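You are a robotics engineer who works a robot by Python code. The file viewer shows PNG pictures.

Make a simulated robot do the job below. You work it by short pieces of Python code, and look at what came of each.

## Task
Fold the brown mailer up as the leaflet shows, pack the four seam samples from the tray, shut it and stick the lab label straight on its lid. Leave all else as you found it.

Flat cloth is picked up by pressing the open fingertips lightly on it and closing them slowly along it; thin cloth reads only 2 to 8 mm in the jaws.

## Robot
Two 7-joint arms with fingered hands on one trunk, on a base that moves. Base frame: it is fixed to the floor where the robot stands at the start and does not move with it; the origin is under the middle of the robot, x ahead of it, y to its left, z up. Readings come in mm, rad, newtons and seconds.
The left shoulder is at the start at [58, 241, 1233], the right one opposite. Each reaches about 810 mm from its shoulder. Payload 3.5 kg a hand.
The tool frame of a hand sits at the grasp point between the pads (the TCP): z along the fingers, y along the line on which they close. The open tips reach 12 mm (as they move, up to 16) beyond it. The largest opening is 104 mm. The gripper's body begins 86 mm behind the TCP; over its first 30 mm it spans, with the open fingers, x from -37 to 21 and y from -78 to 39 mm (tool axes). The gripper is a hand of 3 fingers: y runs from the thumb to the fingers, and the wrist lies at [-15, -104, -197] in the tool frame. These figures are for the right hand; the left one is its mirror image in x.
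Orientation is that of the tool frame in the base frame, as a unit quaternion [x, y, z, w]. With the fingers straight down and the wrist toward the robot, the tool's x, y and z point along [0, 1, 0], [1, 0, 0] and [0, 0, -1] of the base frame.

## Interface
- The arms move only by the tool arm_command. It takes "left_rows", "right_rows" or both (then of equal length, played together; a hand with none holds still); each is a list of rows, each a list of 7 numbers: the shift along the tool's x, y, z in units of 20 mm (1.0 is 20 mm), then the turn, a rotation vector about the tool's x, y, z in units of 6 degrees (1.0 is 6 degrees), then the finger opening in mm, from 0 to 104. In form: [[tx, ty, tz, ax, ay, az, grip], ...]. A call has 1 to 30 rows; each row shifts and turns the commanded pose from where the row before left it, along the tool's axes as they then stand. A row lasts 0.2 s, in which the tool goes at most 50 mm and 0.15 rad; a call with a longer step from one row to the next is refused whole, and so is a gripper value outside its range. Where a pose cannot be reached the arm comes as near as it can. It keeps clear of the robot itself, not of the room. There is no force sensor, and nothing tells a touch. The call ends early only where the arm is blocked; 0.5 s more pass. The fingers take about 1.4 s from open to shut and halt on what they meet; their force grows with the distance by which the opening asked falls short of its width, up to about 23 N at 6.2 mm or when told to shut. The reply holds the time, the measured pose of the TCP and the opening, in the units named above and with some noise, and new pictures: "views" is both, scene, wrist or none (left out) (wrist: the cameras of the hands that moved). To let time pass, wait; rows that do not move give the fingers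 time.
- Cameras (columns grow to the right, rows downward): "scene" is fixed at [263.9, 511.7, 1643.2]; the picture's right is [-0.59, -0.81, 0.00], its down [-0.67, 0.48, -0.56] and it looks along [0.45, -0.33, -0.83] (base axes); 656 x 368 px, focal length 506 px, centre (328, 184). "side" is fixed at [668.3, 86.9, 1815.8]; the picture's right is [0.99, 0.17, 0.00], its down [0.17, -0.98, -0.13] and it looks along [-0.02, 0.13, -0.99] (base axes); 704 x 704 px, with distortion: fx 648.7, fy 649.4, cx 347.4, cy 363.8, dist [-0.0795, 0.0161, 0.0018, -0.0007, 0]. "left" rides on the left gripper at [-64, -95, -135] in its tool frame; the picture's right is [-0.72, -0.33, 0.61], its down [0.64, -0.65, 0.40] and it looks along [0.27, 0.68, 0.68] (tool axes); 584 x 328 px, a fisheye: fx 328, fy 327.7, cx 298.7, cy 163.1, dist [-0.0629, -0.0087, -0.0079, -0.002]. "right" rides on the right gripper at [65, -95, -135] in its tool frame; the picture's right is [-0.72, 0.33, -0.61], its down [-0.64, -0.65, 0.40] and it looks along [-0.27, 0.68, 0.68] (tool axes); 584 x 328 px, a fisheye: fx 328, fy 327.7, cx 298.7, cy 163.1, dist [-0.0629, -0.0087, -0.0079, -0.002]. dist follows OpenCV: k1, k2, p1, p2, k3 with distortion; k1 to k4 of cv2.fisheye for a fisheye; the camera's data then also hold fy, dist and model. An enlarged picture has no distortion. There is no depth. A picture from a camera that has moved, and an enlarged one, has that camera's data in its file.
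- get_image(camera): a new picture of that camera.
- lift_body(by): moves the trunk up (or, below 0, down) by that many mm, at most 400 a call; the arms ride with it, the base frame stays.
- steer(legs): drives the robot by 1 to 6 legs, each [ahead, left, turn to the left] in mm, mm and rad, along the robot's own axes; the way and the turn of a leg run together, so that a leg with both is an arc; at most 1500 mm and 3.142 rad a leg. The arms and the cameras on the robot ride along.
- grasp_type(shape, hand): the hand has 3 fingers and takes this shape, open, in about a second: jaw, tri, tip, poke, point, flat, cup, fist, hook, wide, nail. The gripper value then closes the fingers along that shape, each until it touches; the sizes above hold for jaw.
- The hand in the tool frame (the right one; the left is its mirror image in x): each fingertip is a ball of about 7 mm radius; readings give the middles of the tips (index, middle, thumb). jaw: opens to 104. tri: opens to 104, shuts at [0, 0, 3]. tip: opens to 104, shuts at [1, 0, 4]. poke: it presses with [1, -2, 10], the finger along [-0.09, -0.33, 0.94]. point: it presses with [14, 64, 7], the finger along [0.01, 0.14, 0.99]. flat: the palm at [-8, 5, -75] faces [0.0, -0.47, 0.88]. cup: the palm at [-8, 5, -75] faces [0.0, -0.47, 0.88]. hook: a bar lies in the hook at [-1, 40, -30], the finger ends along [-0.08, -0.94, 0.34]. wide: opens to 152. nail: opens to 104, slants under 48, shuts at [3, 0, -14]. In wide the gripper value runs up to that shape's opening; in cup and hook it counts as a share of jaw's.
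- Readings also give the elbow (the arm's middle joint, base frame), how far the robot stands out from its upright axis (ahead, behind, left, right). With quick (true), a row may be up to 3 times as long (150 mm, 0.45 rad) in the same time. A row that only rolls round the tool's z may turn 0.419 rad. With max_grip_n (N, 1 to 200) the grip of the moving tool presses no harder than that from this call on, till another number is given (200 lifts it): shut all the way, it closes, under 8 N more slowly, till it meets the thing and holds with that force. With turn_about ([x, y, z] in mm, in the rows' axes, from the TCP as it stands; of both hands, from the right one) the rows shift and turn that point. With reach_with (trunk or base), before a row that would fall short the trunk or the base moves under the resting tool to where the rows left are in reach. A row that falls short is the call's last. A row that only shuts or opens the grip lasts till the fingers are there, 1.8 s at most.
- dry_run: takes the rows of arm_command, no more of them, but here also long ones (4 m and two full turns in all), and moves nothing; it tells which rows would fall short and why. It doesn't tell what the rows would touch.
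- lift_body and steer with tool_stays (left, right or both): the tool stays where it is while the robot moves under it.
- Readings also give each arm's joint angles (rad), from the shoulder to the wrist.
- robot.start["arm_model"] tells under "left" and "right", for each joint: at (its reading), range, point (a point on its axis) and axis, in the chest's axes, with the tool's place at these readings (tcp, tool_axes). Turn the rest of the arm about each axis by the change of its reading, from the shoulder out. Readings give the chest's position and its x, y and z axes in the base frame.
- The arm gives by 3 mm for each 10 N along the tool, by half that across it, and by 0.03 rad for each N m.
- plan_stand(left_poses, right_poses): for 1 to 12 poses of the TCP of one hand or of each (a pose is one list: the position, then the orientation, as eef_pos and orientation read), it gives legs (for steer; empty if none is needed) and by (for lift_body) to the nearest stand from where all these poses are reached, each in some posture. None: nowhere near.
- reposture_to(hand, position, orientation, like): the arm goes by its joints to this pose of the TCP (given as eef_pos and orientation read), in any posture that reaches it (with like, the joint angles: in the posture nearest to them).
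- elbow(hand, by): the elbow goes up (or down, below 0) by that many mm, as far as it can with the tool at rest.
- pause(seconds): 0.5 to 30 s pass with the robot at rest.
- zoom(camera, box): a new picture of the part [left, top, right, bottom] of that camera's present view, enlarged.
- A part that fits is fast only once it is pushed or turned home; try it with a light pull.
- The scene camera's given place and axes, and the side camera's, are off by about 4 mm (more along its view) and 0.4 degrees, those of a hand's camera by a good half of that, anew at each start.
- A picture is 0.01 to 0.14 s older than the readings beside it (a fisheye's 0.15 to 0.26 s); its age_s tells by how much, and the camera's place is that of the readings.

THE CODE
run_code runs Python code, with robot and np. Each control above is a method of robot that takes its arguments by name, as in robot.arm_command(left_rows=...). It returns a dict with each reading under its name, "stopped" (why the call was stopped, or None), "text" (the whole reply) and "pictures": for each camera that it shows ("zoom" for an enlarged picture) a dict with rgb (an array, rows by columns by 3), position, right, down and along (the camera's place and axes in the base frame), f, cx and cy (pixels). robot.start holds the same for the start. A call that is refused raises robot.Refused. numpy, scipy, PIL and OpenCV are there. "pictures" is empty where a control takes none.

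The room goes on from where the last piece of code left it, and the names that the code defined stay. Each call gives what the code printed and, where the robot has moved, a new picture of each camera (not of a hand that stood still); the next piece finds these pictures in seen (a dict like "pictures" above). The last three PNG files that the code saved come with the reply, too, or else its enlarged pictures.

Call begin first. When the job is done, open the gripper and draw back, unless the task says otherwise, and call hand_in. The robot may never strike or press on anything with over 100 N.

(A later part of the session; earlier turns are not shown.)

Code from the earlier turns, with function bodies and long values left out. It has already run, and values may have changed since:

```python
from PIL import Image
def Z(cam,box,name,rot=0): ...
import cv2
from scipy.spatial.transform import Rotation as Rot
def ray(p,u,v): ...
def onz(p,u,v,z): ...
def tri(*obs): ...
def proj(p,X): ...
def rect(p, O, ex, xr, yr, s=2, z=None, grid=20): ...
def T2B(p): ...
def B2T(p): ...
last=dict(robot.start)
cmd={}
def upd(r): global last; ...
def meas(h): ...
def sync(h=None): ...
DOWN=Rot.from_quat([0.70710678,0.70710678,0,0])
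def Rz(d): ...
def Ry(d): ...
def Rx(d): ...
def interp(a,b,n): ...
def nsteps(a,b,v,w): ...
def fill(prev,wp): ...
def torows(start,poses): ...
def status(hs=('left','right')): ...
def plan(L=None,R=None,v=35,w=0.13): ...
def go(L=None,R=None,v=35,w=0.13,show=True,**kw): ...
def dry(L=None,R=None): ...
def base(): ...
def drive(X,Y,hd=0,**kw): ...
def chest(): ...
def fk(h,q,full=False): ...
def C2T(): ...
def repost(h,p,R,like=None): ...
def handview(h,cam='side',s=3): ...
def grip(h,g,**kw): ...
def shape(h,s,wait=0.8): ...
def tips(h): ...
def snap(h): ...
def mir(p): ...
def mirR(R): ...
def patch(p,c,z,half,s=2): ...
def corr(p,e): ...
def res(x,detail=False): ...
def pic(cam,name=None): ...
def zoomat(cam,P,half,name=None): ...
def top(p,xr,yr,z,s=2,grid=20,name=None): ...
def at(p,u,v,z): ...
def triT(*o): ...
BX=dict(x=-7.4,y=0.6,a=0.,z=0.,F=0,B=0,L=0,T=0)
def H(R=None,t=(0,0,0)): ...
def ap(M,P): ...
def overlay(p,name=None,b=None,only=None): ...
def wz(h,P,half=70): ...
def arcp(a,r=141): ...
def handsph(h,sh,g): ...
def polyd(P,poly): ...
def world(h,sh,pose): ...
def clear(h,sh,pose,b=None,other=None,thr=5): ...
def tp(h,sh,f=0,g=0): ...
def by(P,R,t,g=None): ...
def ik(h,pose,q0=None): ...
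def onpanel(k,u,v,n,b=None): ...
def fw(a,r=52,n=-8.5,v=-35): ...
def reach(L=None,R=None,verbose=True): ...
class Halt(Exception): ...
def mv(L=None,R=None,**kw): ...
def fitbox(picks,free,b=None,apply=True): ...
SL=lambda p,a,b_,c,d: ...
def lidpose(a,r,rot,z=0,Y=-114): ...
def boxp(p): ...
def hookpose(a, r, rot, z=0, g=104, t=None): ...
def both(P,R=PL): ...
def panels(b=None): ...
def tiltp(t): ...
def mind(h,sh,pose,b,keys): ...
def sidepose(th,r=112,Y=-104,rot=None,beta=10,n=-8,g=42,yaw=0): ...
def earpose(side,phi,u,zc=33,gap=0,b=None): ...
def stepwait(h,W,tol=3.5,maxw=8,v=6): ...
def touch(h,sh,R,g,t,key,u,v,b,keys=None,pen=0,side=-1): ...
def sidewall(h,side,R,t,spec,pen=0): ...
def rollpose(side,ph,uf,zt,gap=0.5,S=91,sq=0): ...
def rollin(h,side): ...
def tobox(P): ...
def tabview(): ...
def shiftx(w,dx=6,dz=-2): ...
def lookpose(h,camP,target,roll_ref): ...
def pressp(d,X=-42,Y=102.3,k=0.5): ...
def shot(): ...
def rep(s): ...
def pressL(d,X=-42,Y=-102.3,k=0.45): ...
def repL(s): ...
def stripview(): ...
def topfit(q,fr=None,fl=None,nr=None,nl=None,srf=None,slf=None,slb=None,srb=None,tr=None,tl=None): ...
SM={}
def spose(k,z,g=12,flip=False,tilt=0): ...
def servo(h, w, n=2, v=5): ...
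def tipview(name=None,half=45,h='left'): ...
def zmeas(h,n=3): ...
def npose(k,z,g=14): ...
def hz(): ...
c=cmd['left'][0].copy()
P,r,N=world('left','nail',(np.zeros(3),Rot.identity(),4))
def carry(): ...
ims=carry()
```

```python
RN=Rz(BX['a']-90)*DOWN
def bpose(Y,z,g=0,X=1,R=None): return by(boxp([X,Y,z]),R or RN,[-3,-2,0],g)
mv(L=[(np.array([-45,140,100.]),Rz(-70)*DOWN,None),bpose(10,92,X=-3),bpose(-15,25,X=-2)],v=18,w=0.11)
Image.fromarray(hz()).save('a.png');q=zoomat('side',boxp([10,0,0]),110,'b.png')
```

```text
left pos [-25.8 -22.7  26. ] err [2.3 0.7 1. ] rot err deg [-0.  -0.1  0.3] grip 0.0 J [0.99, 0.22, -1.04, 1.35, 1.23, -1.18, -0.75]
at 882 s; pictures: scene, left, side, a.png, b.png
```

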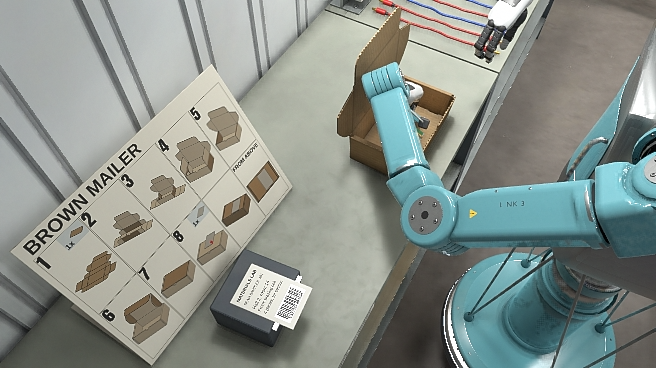

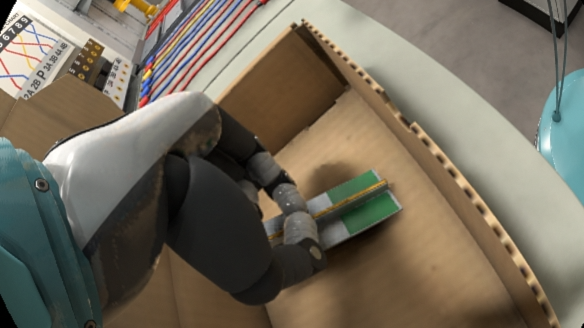

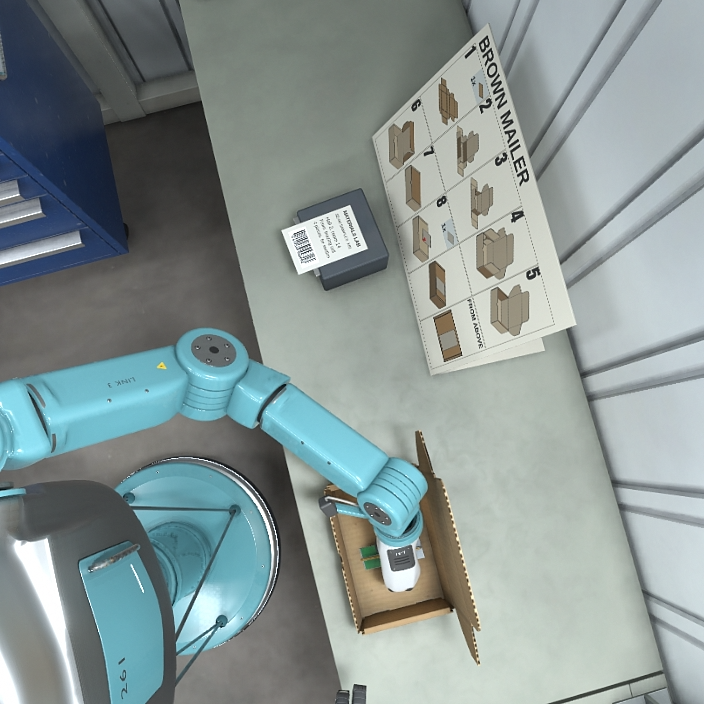

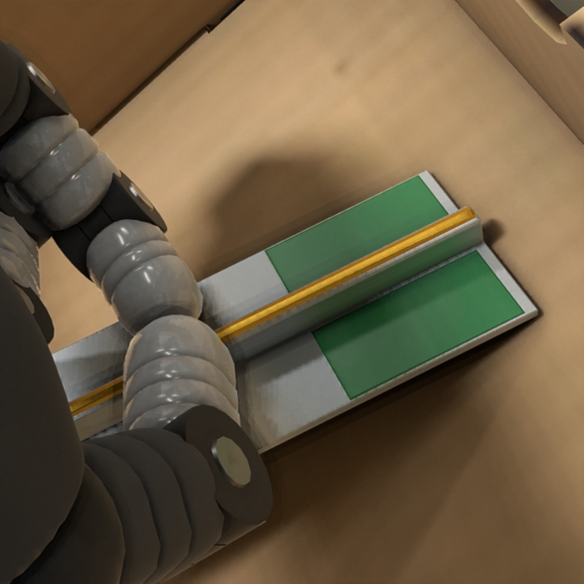

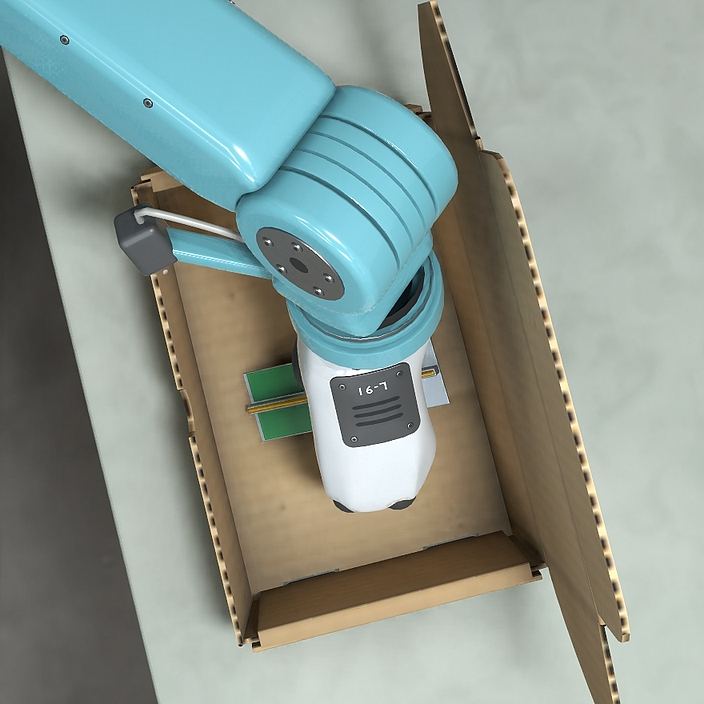

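```python
RN2=Rz(3)*RN
mv(L=[bpose(-43,12,X=0,R=RN2)],v=6,show=False)
for z in (3,0):
    mv(L=[bpose(-43,z,X=0,R=RN2)],v=3,show=False);print(z,tobox(zmeas('left',1)))
grip('left',11);upd(robot.pause(seconds=0.8));print(last['left_grip_width'])
mv(L=[bpose(-41,20,11,X=0,R=RN2),bpose(0,95,11,X=-5),(np.array([-45,140,110.]),Rz(-70)*DOWN,14),(np.array([-70,300,130.]),Rz(-25)*DOWN,14)],v=14)
q=zoomat('side',boxp([10,0,0]),110,'a.png')
```

```text
3 [  4.1 -42.7   2.8]
0 [  4.4 -42.9   2.4]
12.8
left pos [-67.5 301.1 129.6] err [ 2.5  1.1 -0.4] rot err deg [-0.1 -0.3 -0.2] grip 12.4 J [0.52, 1.29, -0.53, 2.2, 1.06, -1.0, 0.37]
at 896 s; pictures: scene, left, side, a.png
```

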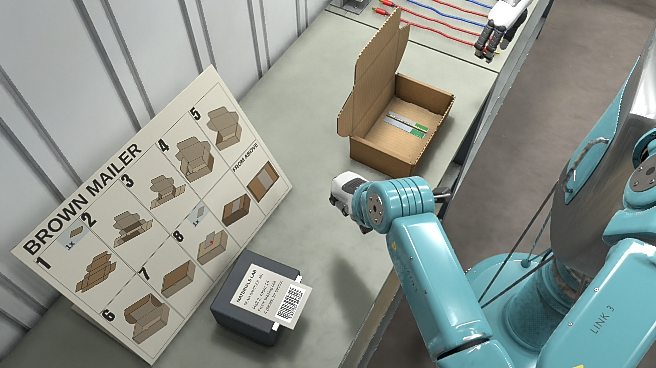

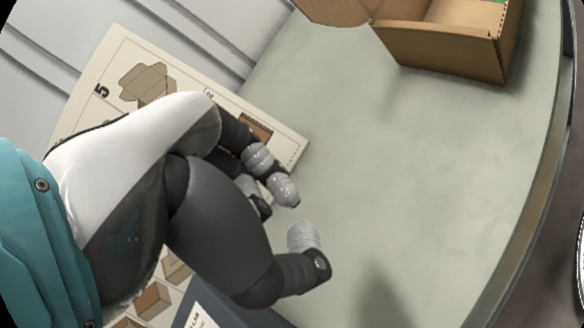

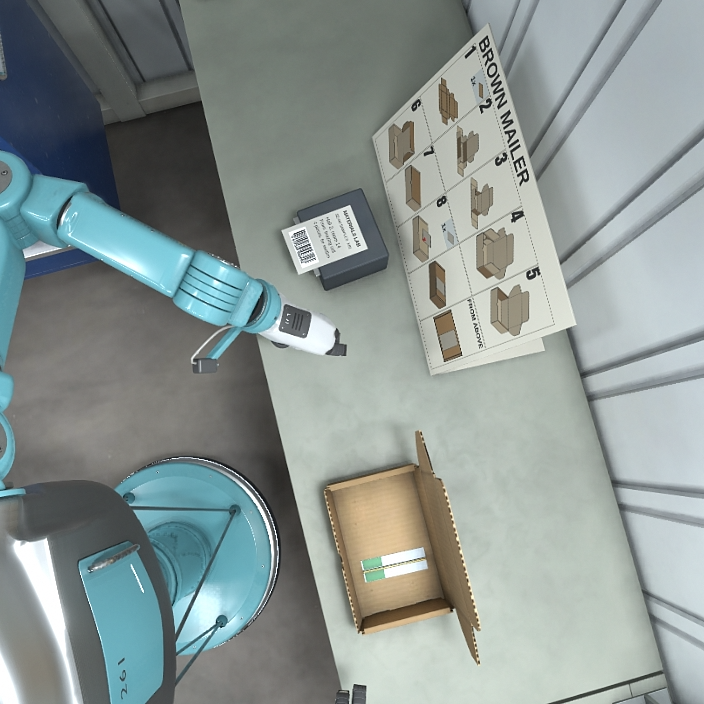

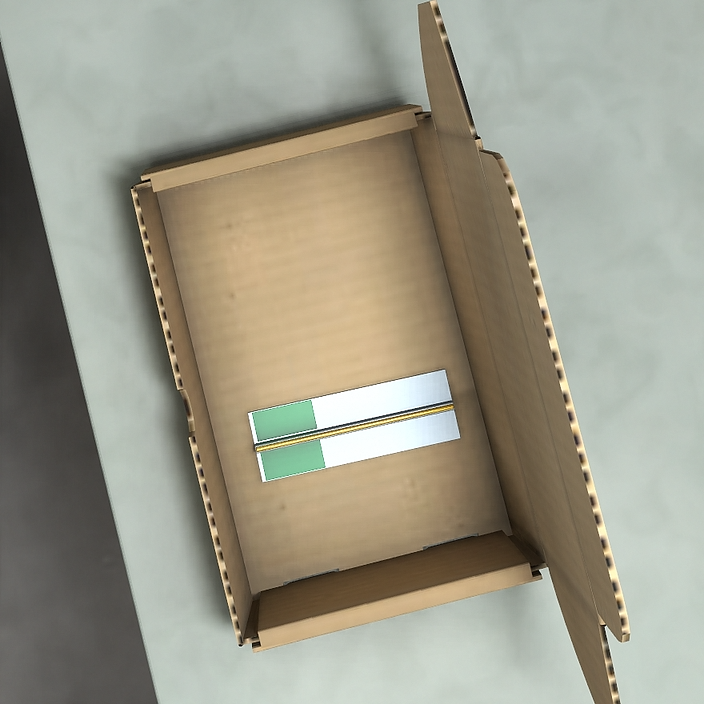

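```python
def totray(k):
    drive(-490,520,0)
    y=np.degrees(np.arctan2(*npose(k,0)[1].apply([0,1,0])[[1,0]]))
    mv(L=[(np.array([-40,950,120.]),Rz(min(40,y))*DOWN,14),npose(k,70),npose(k,26)],v=22,show=False)
    return servo('left',npose(k,26))
def smark(z,k):
    im=np.ascontiguousarray(z['rgb'].copy());s=SM[k];R=Rz(s['a'])
    for P in ([(-49.5,0,0),(49.5,0,0)],[(-50,-17,-7),(50,-17,-7),(50,17,-7),(-50,17,-7),(-50,-17,-7)]):
        uv=proj(z,T2B(s['c']+R.apply(P)));cv2.polylines(im,[np.round(uv*8).astype(np.int32)],False,(255,0,255),1,cv2.LINE_AA,3)
    return im
off=totray('R');print(off)
z=tipview(half=110);Image.fromarray(smark(z,'R')).save('a.png')
```

```text
None (array([-488.5,  521.4]), np.float64(-0.26552331947156876))
[-0.2  0.  -1.2]
at 906 s; pictures: scene, right, left, side, a.png
```

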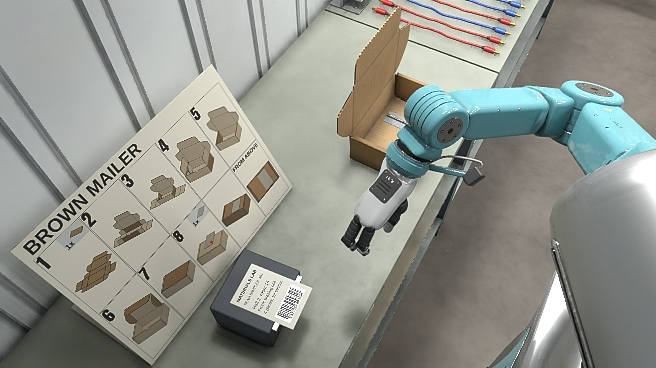

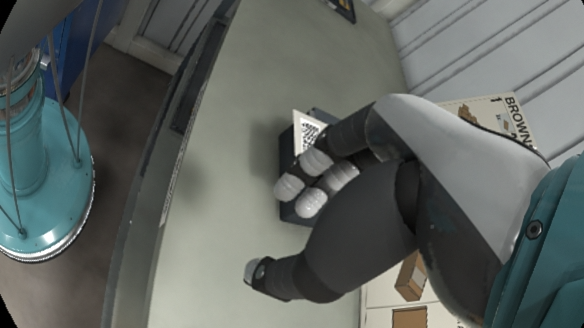

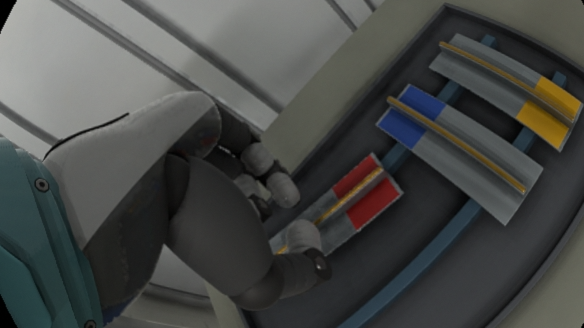

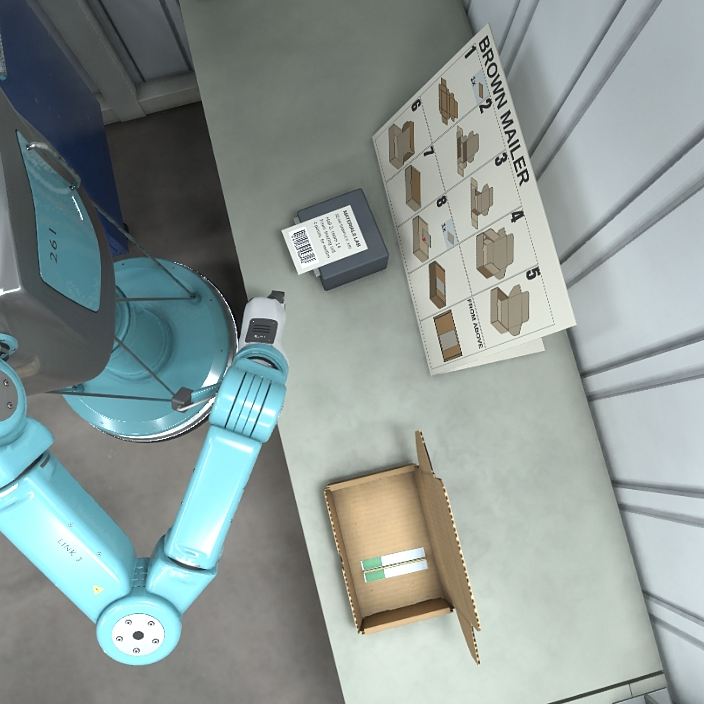

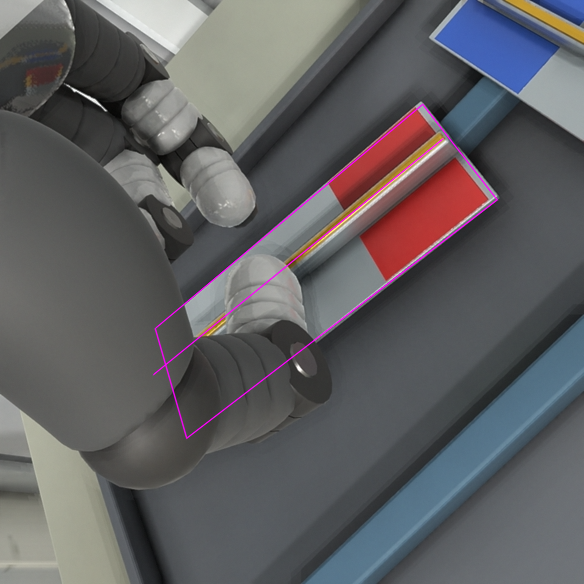

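```python
def npose(k,z,g=14):
    w=spose(k,z,g);return by(w[0],w[1],[-3.3,-1.0,0],g)
def pick(k,off):
    for z in (14,9,7.5,6,4.5):
        w=npose(k,z);mv(L=[(w[0]+off,w[1],14)],v=4,show=False);m=zmeas('left',2);print(z,m)
        if m[2]-z>1.8: break
    grip('left',0,max_grip_n=6);upd(robot.pause(seconds=1.2));print(last['left_grip_width'],last['left_fingertips'])
    ims=[hz()]
    w=npose(k,24);mv(L=[(w[0]+off,w[1],0)],v=4,show=False);upd(robot.pause(seconds=0.5));print(last['left_grip_width'],last['left_fingertips'])
    ims.append(hz());Image.fromarray(np.hstack(ims)).save('a.png')
pick('R',off)
```

```text
14 [ -35.4 1106.1   13.7]
9 [ -37.1 1105.5    8.3]
7.5 [ -36.9 1106.1    8. ]
6 [ -36.5 1106.5    8. ]
2.8 [[-4.4, 5.3, -14.8], [7.7, -2.8, -55.5], [-2.7, -9.6, -15.5]]
0.1 [[-4.1, 5.0, -13.6], [8.5, -1.1, -59.0], [-2.7, -10.5, -16.5]]
at 917 s; pictures: scene, left, side, a.png
```

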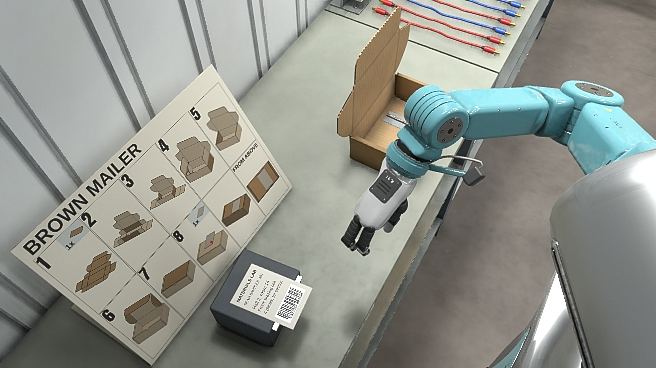

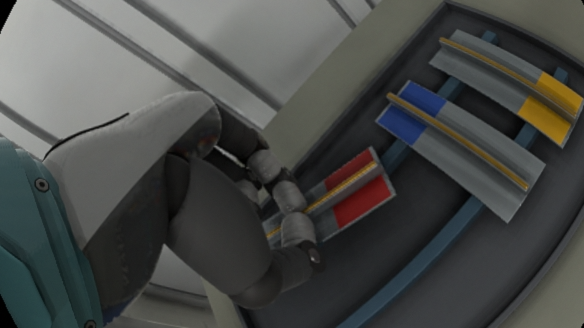

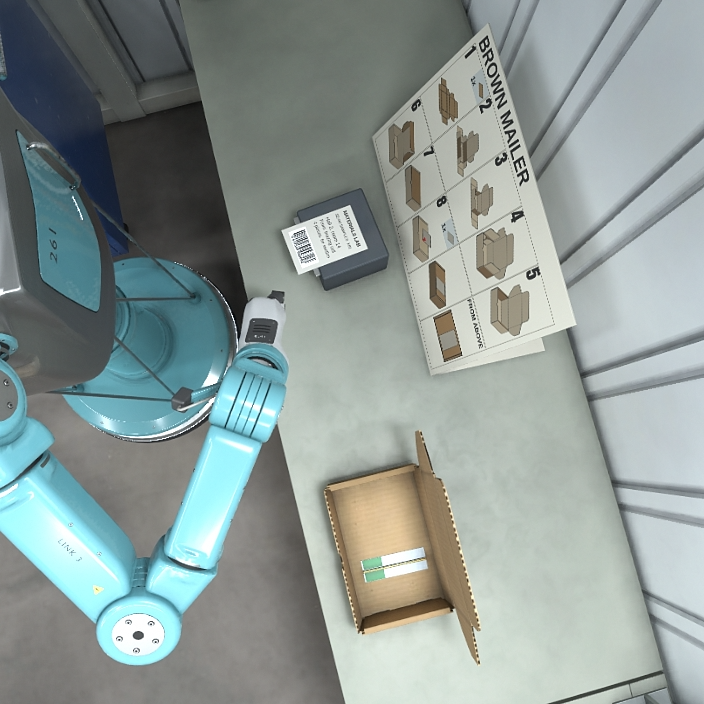

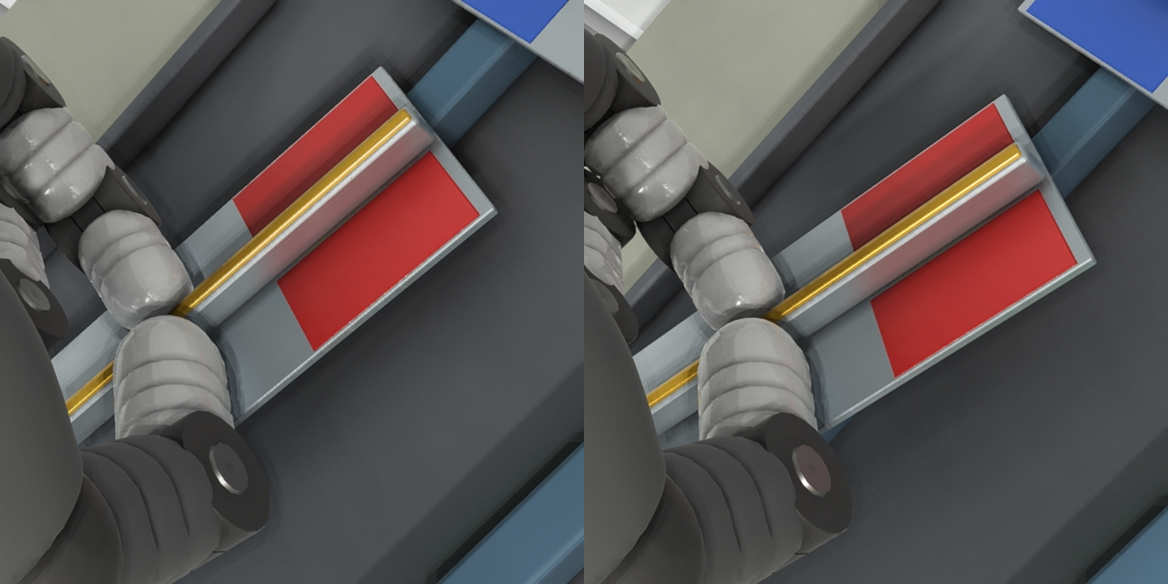

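```python
ims=carry()
mv(L=[(np.array([-45,140,100.]),Rz(-70)*DOWN,None),bpose(15,92,X=-3),bpose(5,25,X=-2)],v=18,w=0.11)
ims.append(hz());Image.fromarray(np.hstack(ims)).save('a.png');q=zoomat('side',boxp([10,0,0]),110,'b.png')
```

```text
left pos [-51.4 819.  124.4] err [-1.4 -1.  -0.6] rot err deg [ 0.3 -0.2  0.1] grip 0.0 J [0.5, 1.28, -0.52, 2.22, 1.03, -1.01, 0.39]
None (array([-505.9,    2.7]), np.float64(-0.2082275399584864))
left pos [-28.   -3.7  24.6] err [-0.  -0.3 -0.4] rot err deg [0.  0.  0.2] grip 0.0 J [0.96, 0.27, -1.01, 1.38, 1.24, -1.2, -0.78]
at 932 s; pictures: scene, right, left, side, a.png, b.png
```

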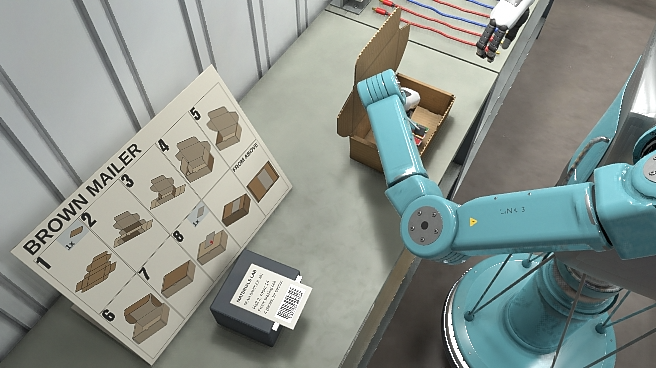

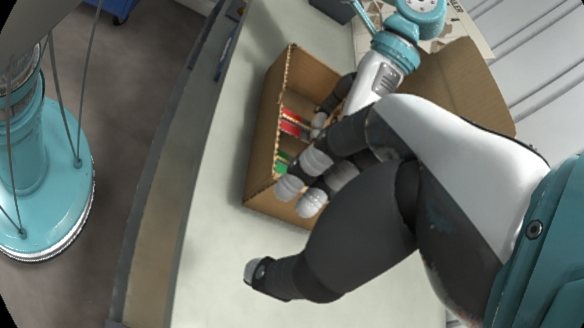

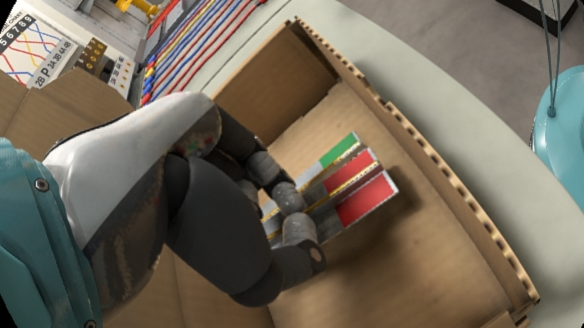

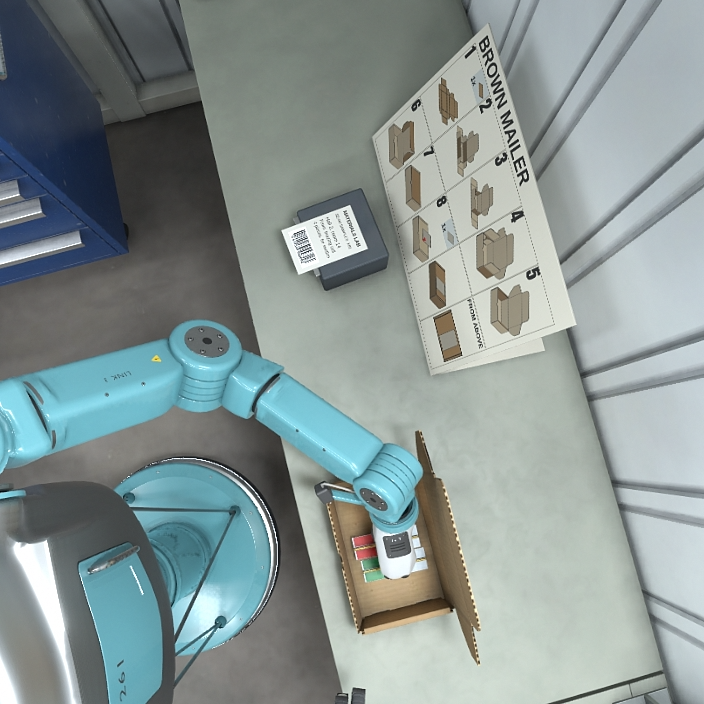

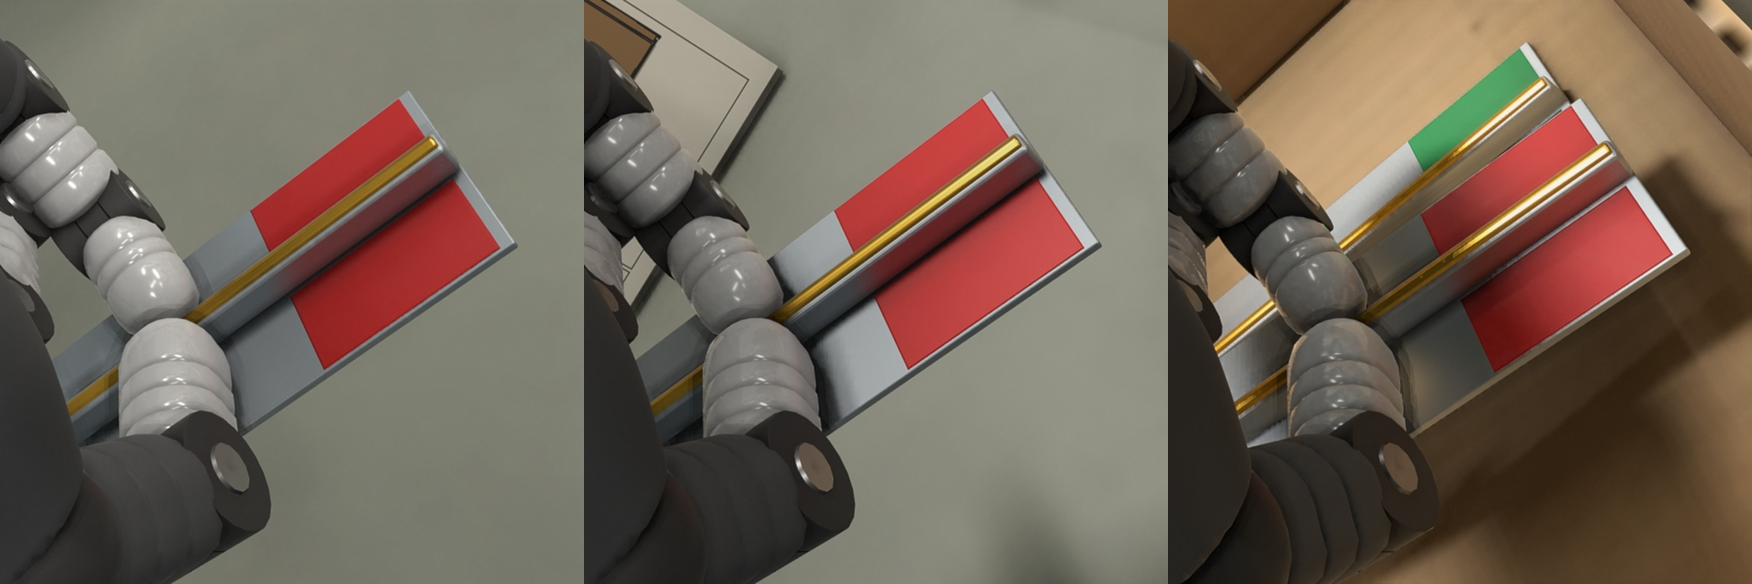

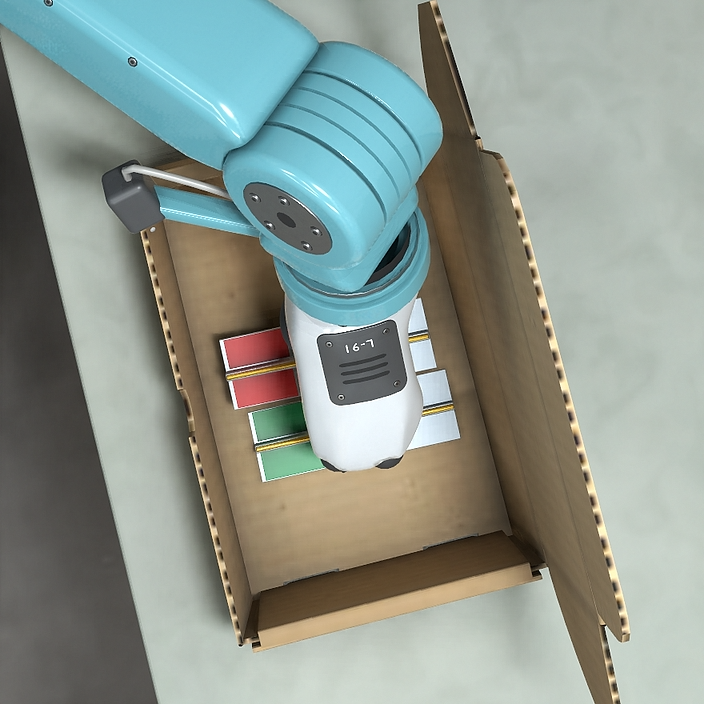

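```python
mv(L=[bpose(-1,10,X=3)],v=6,show=False)
for z in (3,1):
    mv(L=[bpose(-1,z,X=3)],v=3,show=False);print(z,tobox(zmeas('left',1)))
ims=[hz()]
mv(L=[bpose(-27,1,X=3)],v=3,show=False);ims.append(hz())
grip('left',11);upd(robot.pause(seconds=0.8));print(last['left_grip_width'])
def outbox(Y): mv(L=[bpose(Y,22,11,X=2),bpose(min(Y+30,20),95,11,X=-5),(np.array([-45,140,110.]),Rz(-70)*DOWN,14),(np.array([-70,300,130.]),Rz(-25)*DOWN,14)],v=14)
outbox(-27)
Image.fromarray(np.hstack(ims)).save('a.png');q=zoomat('side',boxp([10,0,0]),110,'b.png')
```

```text
3 [ 5.7 -3.3  2.6]
1 [ 6.3 -3.9 -0.8]
12.1
left pos [-70.7 299.7 132.4] err [-0.7 -0.3  2.4] rot err deg [ 0.1  0.1 -0.1] grip 13.5 J [0.49, 1.29, -0.49, 2.21, 1.06, -1.02, 0.37]
at 947 s; pictures: scene, left, side, a.png, b.png
```

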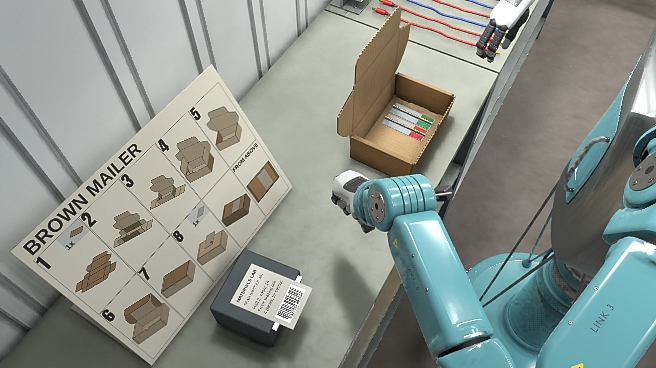

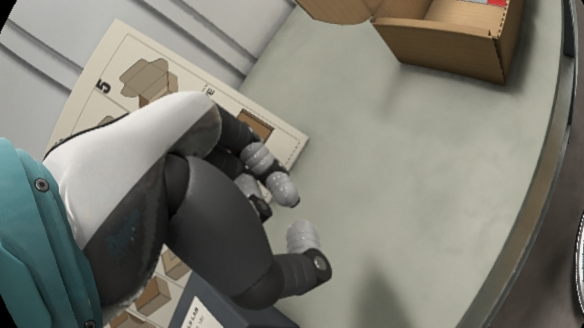

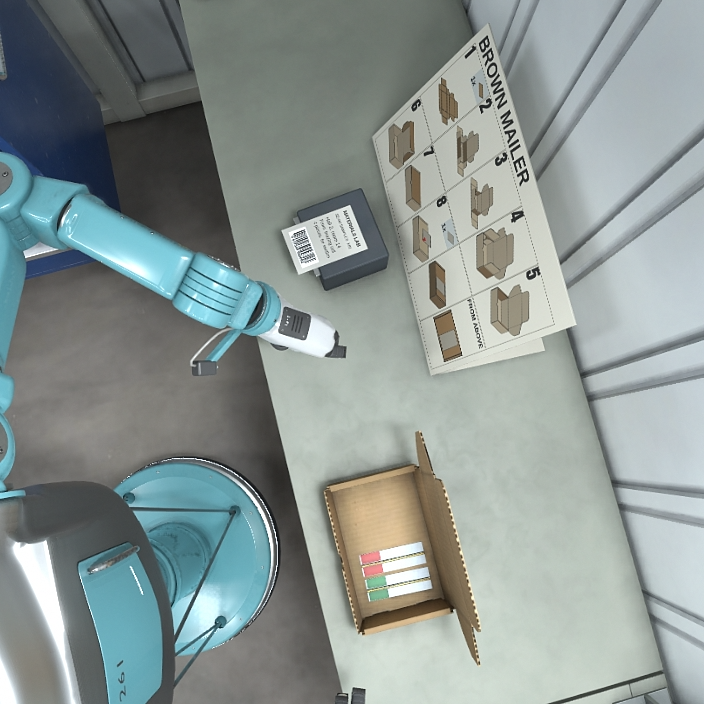

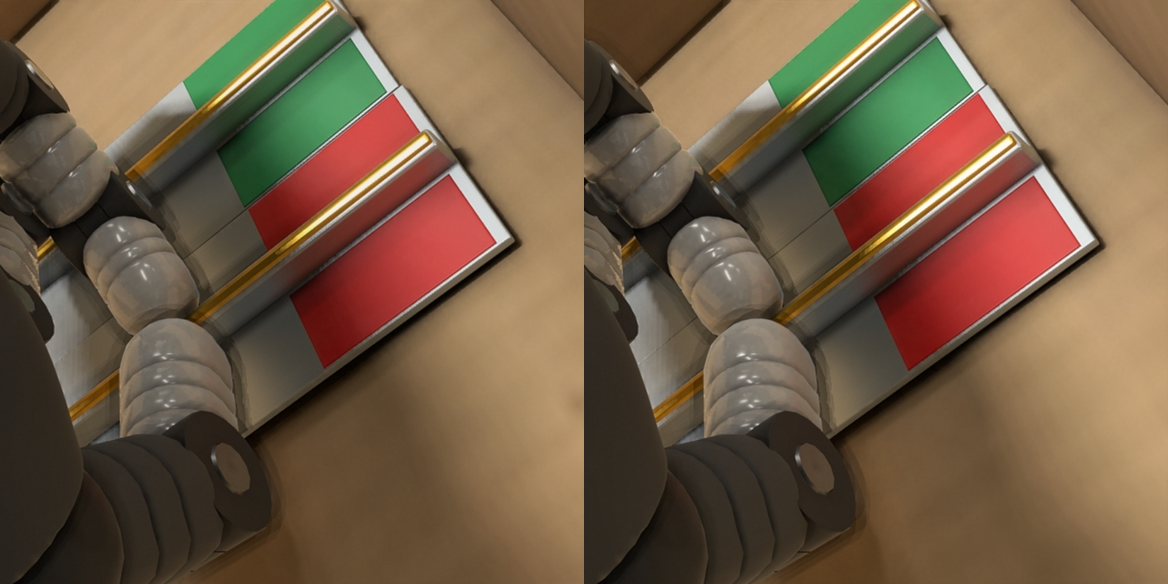

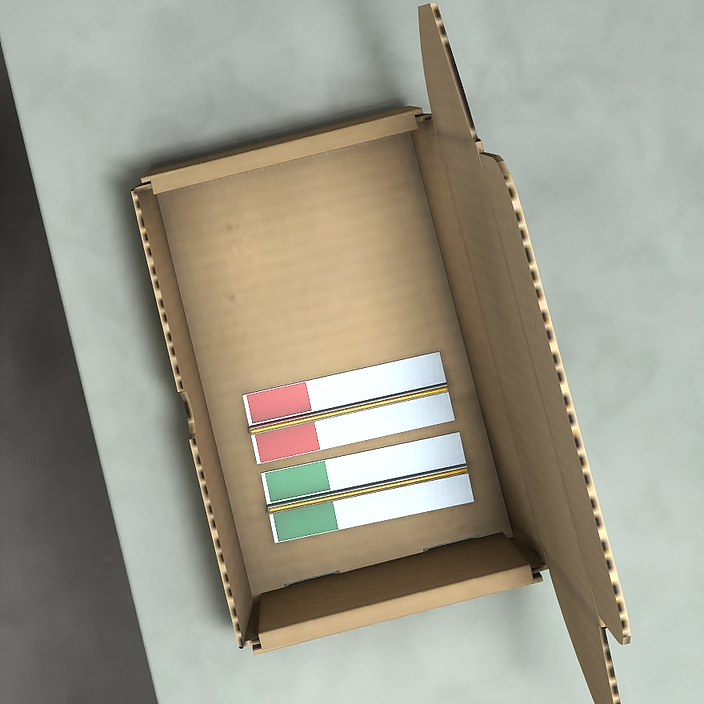

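```python
print([tobox(at(q,*uv,10)) for uv in ((249,430),(447,386),(268,510),(467,469))])
off=totray('B');print(off)
z=tipview(half=110);Image.fromarray(smark(z,'B')).save('a.png')
```

```text
[array([-48. , -24.4,  10. ]), array([ 51.6, -27.3,  10. ]), array([-48.2, -63.3,  10. ]), array([ 51. , -67.7,  10. ])]
None (array([-495.5,  516.7]), np.float64(-0.09363598093232166))
[0.2 0.5 0.7]
at 957 s; pictures: scene, right, left, side, a.png
```

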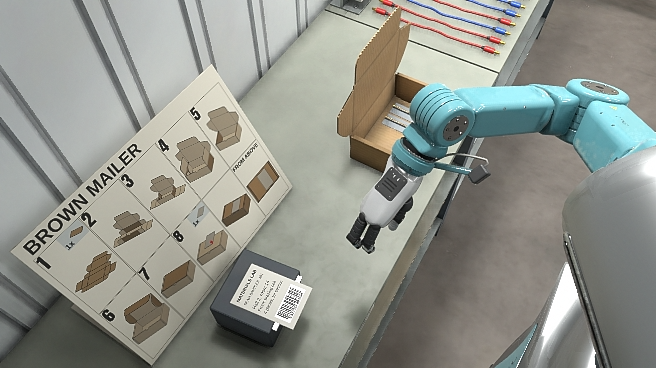

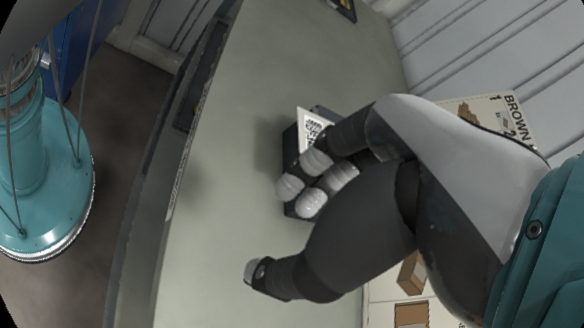

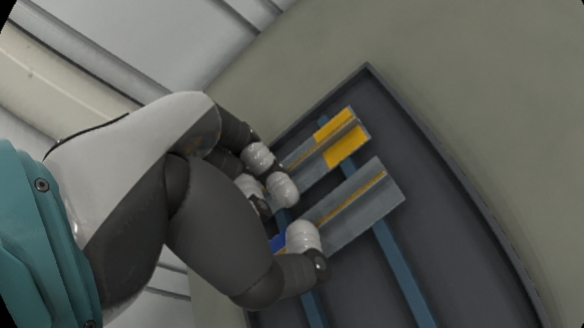

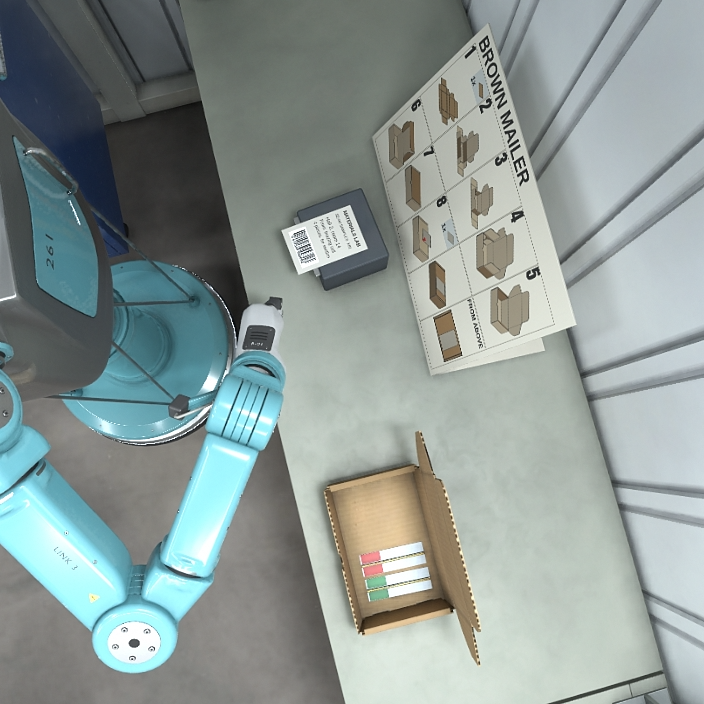

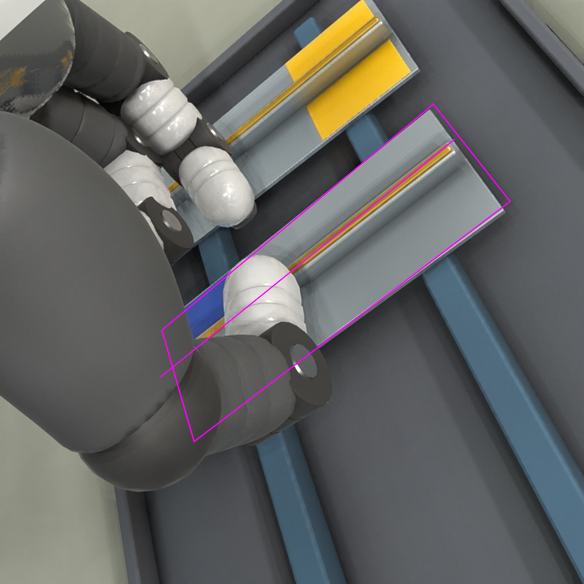

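```python
SM['B']['c']=SM['B']['c']+[-0.3,1.8,0]
pick('B',off)
```

```text
14 [  51.8 1081.6   14.7]
9 [  51.9 1081.9    9.8]
7.5 [  52.8 1081.4    8.8]
6 [  51.5 1081.8    7.5]
4.5 [  51.5 1081.7    7.4]
1.1 [[-4.0, 4.5, -14.2], [9.4, -4.0, -58.1], [-1.4, -10.0, -15.4]]
0.0 [[-3.8, 6.2, -13.4], [8.8, -2.4, -59.0], [-1.4, -10.0, -15.4]]
at 970 s; pictures: scene, left, side, a.png
```

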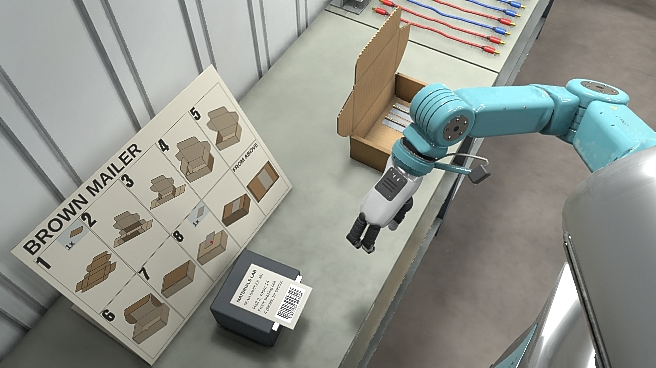

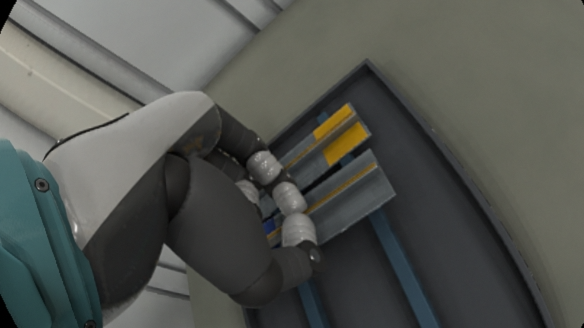

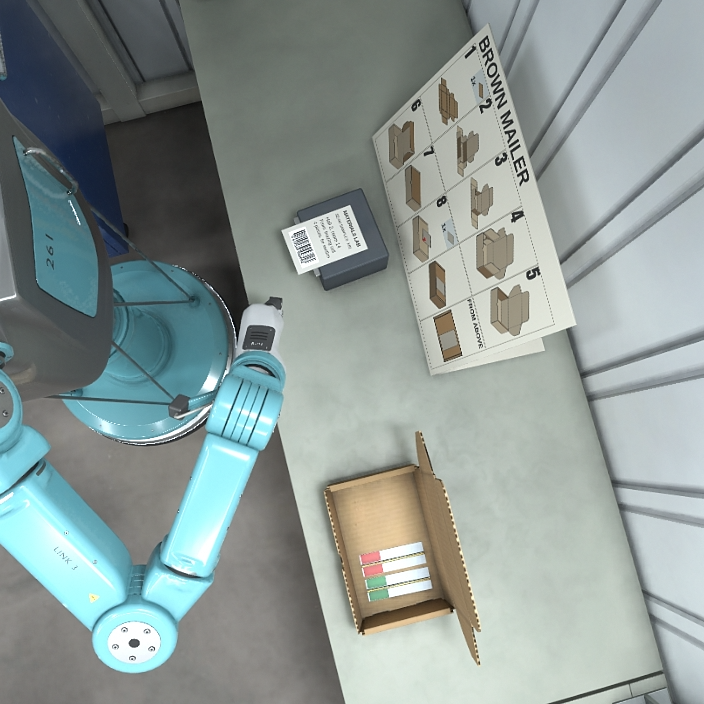

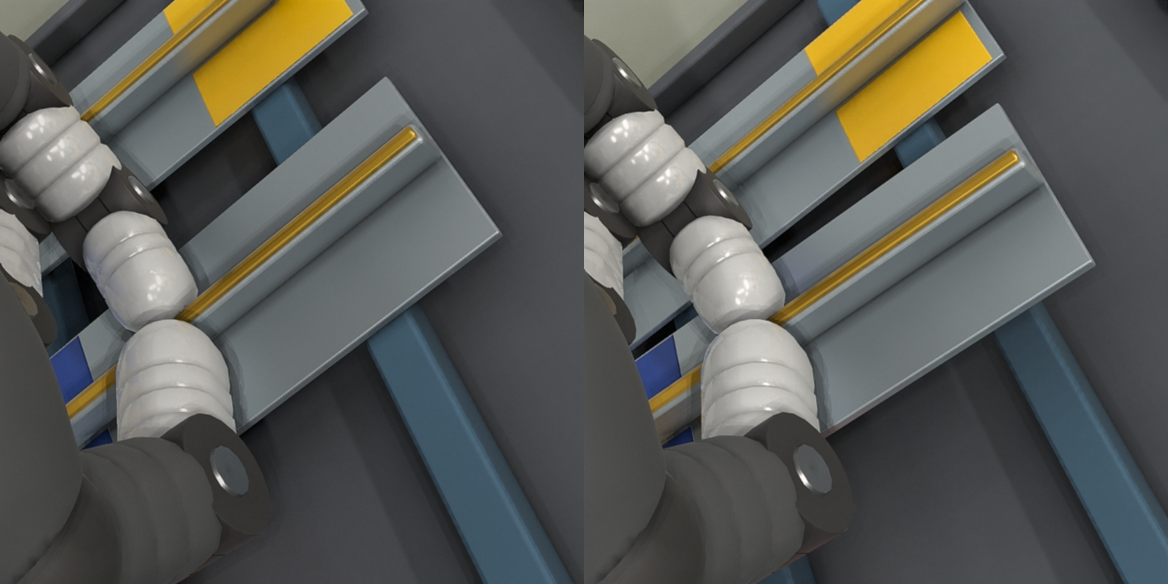

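```python
ims=carry()
mv(L=[(np.array([-45,140,100.]),Rz(-70)*DOWN,None),bpose(25,92,X=-3),bpose(22,22,X=0)],v=18,w=0.11)
ims.append(hz());Image.fromarray(np.hstack(ims)).save('a.png');q=zoomat('side',boxp([10,0,0]),110,'b.png')
```

```text
left pos [-50.9 817.1 125.1] err [-0.9 -2.9  0.1] rot err deg [ 0.1 -0.1 -0.1] grip 0.0 J [0.47, 1.27, -0.47, 2.19, 1.05, -1.01, 0.35]
None (array([-512. ,   -2.2]), np.float64(-0.15093176044540402))
left pos [-24.2  13.6  25. ] err [1.6 0.  3. ] rot err deg [0.  0.1 0.1] grip 0.0 J [0.95, 0.31, -0.97, 1.4, 1.26, -1.22, -0.81]
at 984 s; pictures: scene, right, left, side, a.png, b.png
```

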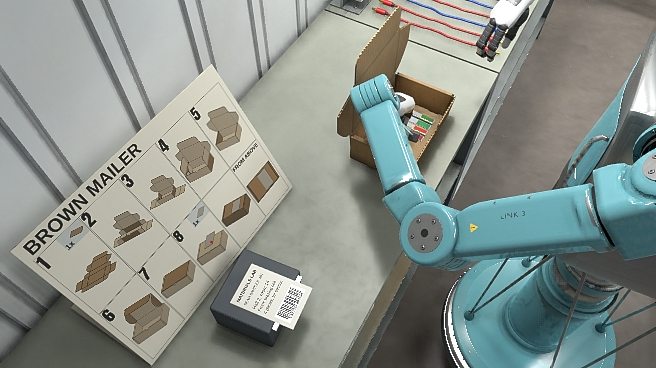

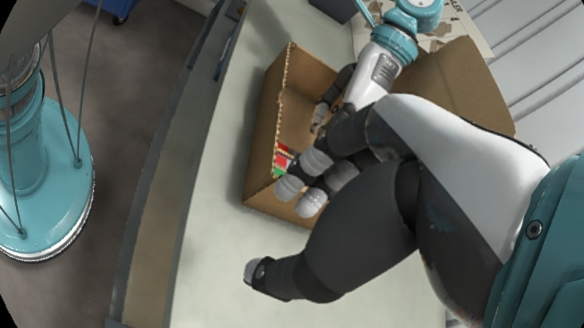

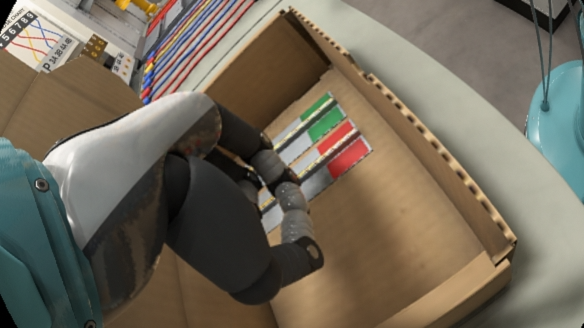

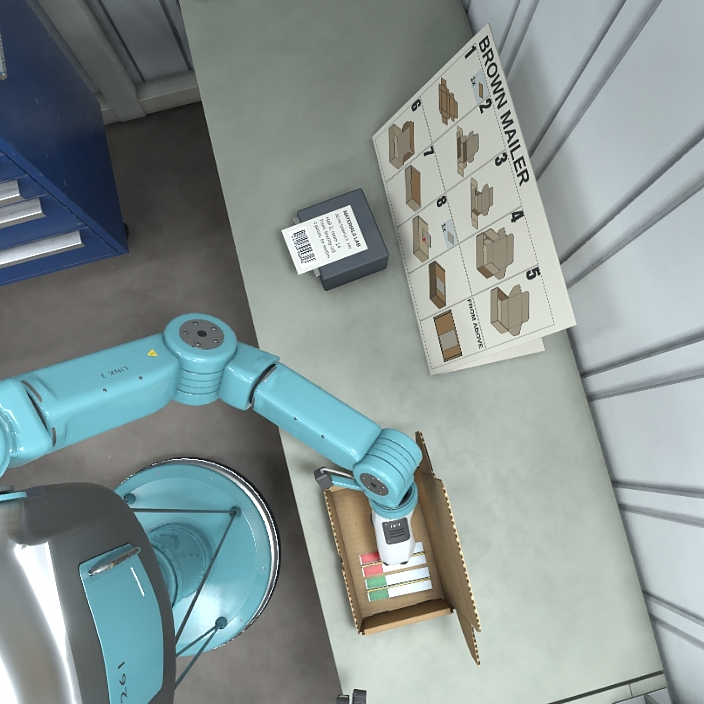

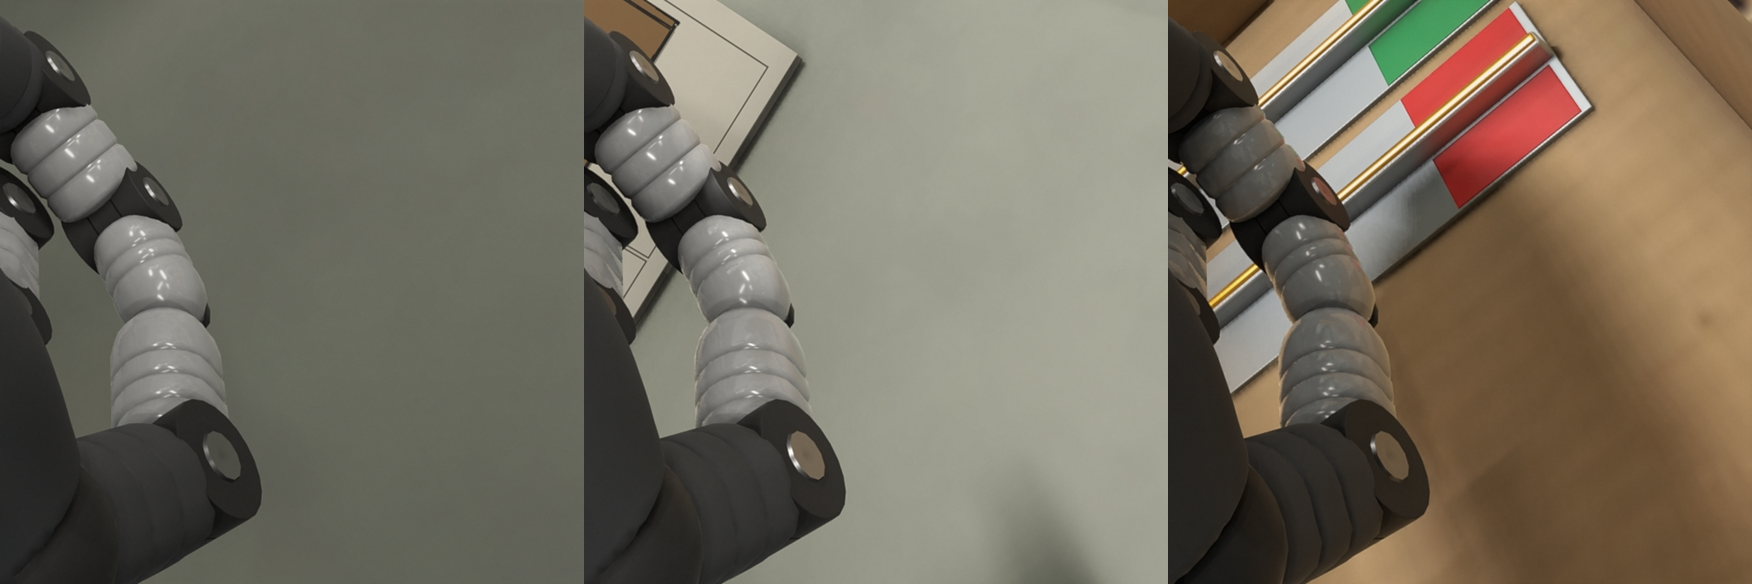

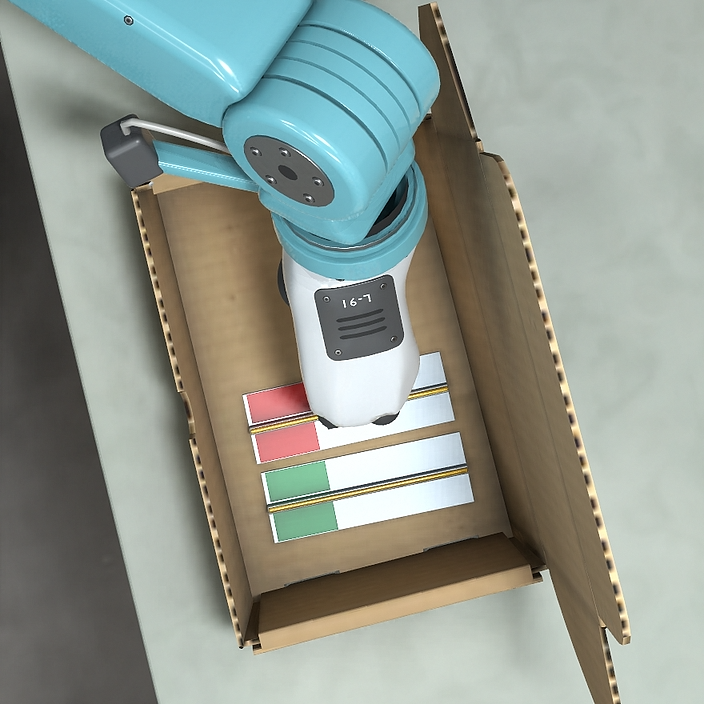

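```python
mv(L=[bpose(25,95,11,X=-5),(np.array([-45,140,110.]),Rz(-70)*DOWN,14),(np.array([-70,300,130.]),Rz(-25)*DOWN,14)],v=18)
drive(-490,520,0)
mv(L=[(np.array([-70,900,150.]),Rz(60)*DOWN,14)],v=22)
z1=zoomat('left',[20,1040,5],150,'a.png')
```

```text
left pos [-69.5 300.2 130.6] err [0.5 0.2 0.6] rot err deg [-0.1  0.2 -0.1] grip 13.0 J [0.46, 1.3, -0.46, 2.21, 1.07, -1.01, 0.36]
None (array([-488.2,  516.4]), np.float64(-0.4947064375238951))
left pos [-69.  902.5 149.7] err [ 1.   2.5 -0.3] rot err deg [-0.3 -0.1 -0.1] grip 13.0 J [0.59, 1.11, -0.5, 2.3, 0.59, -2.0, 1.72]
at 995 s; pictures: scene, right, left, side, a.png
```

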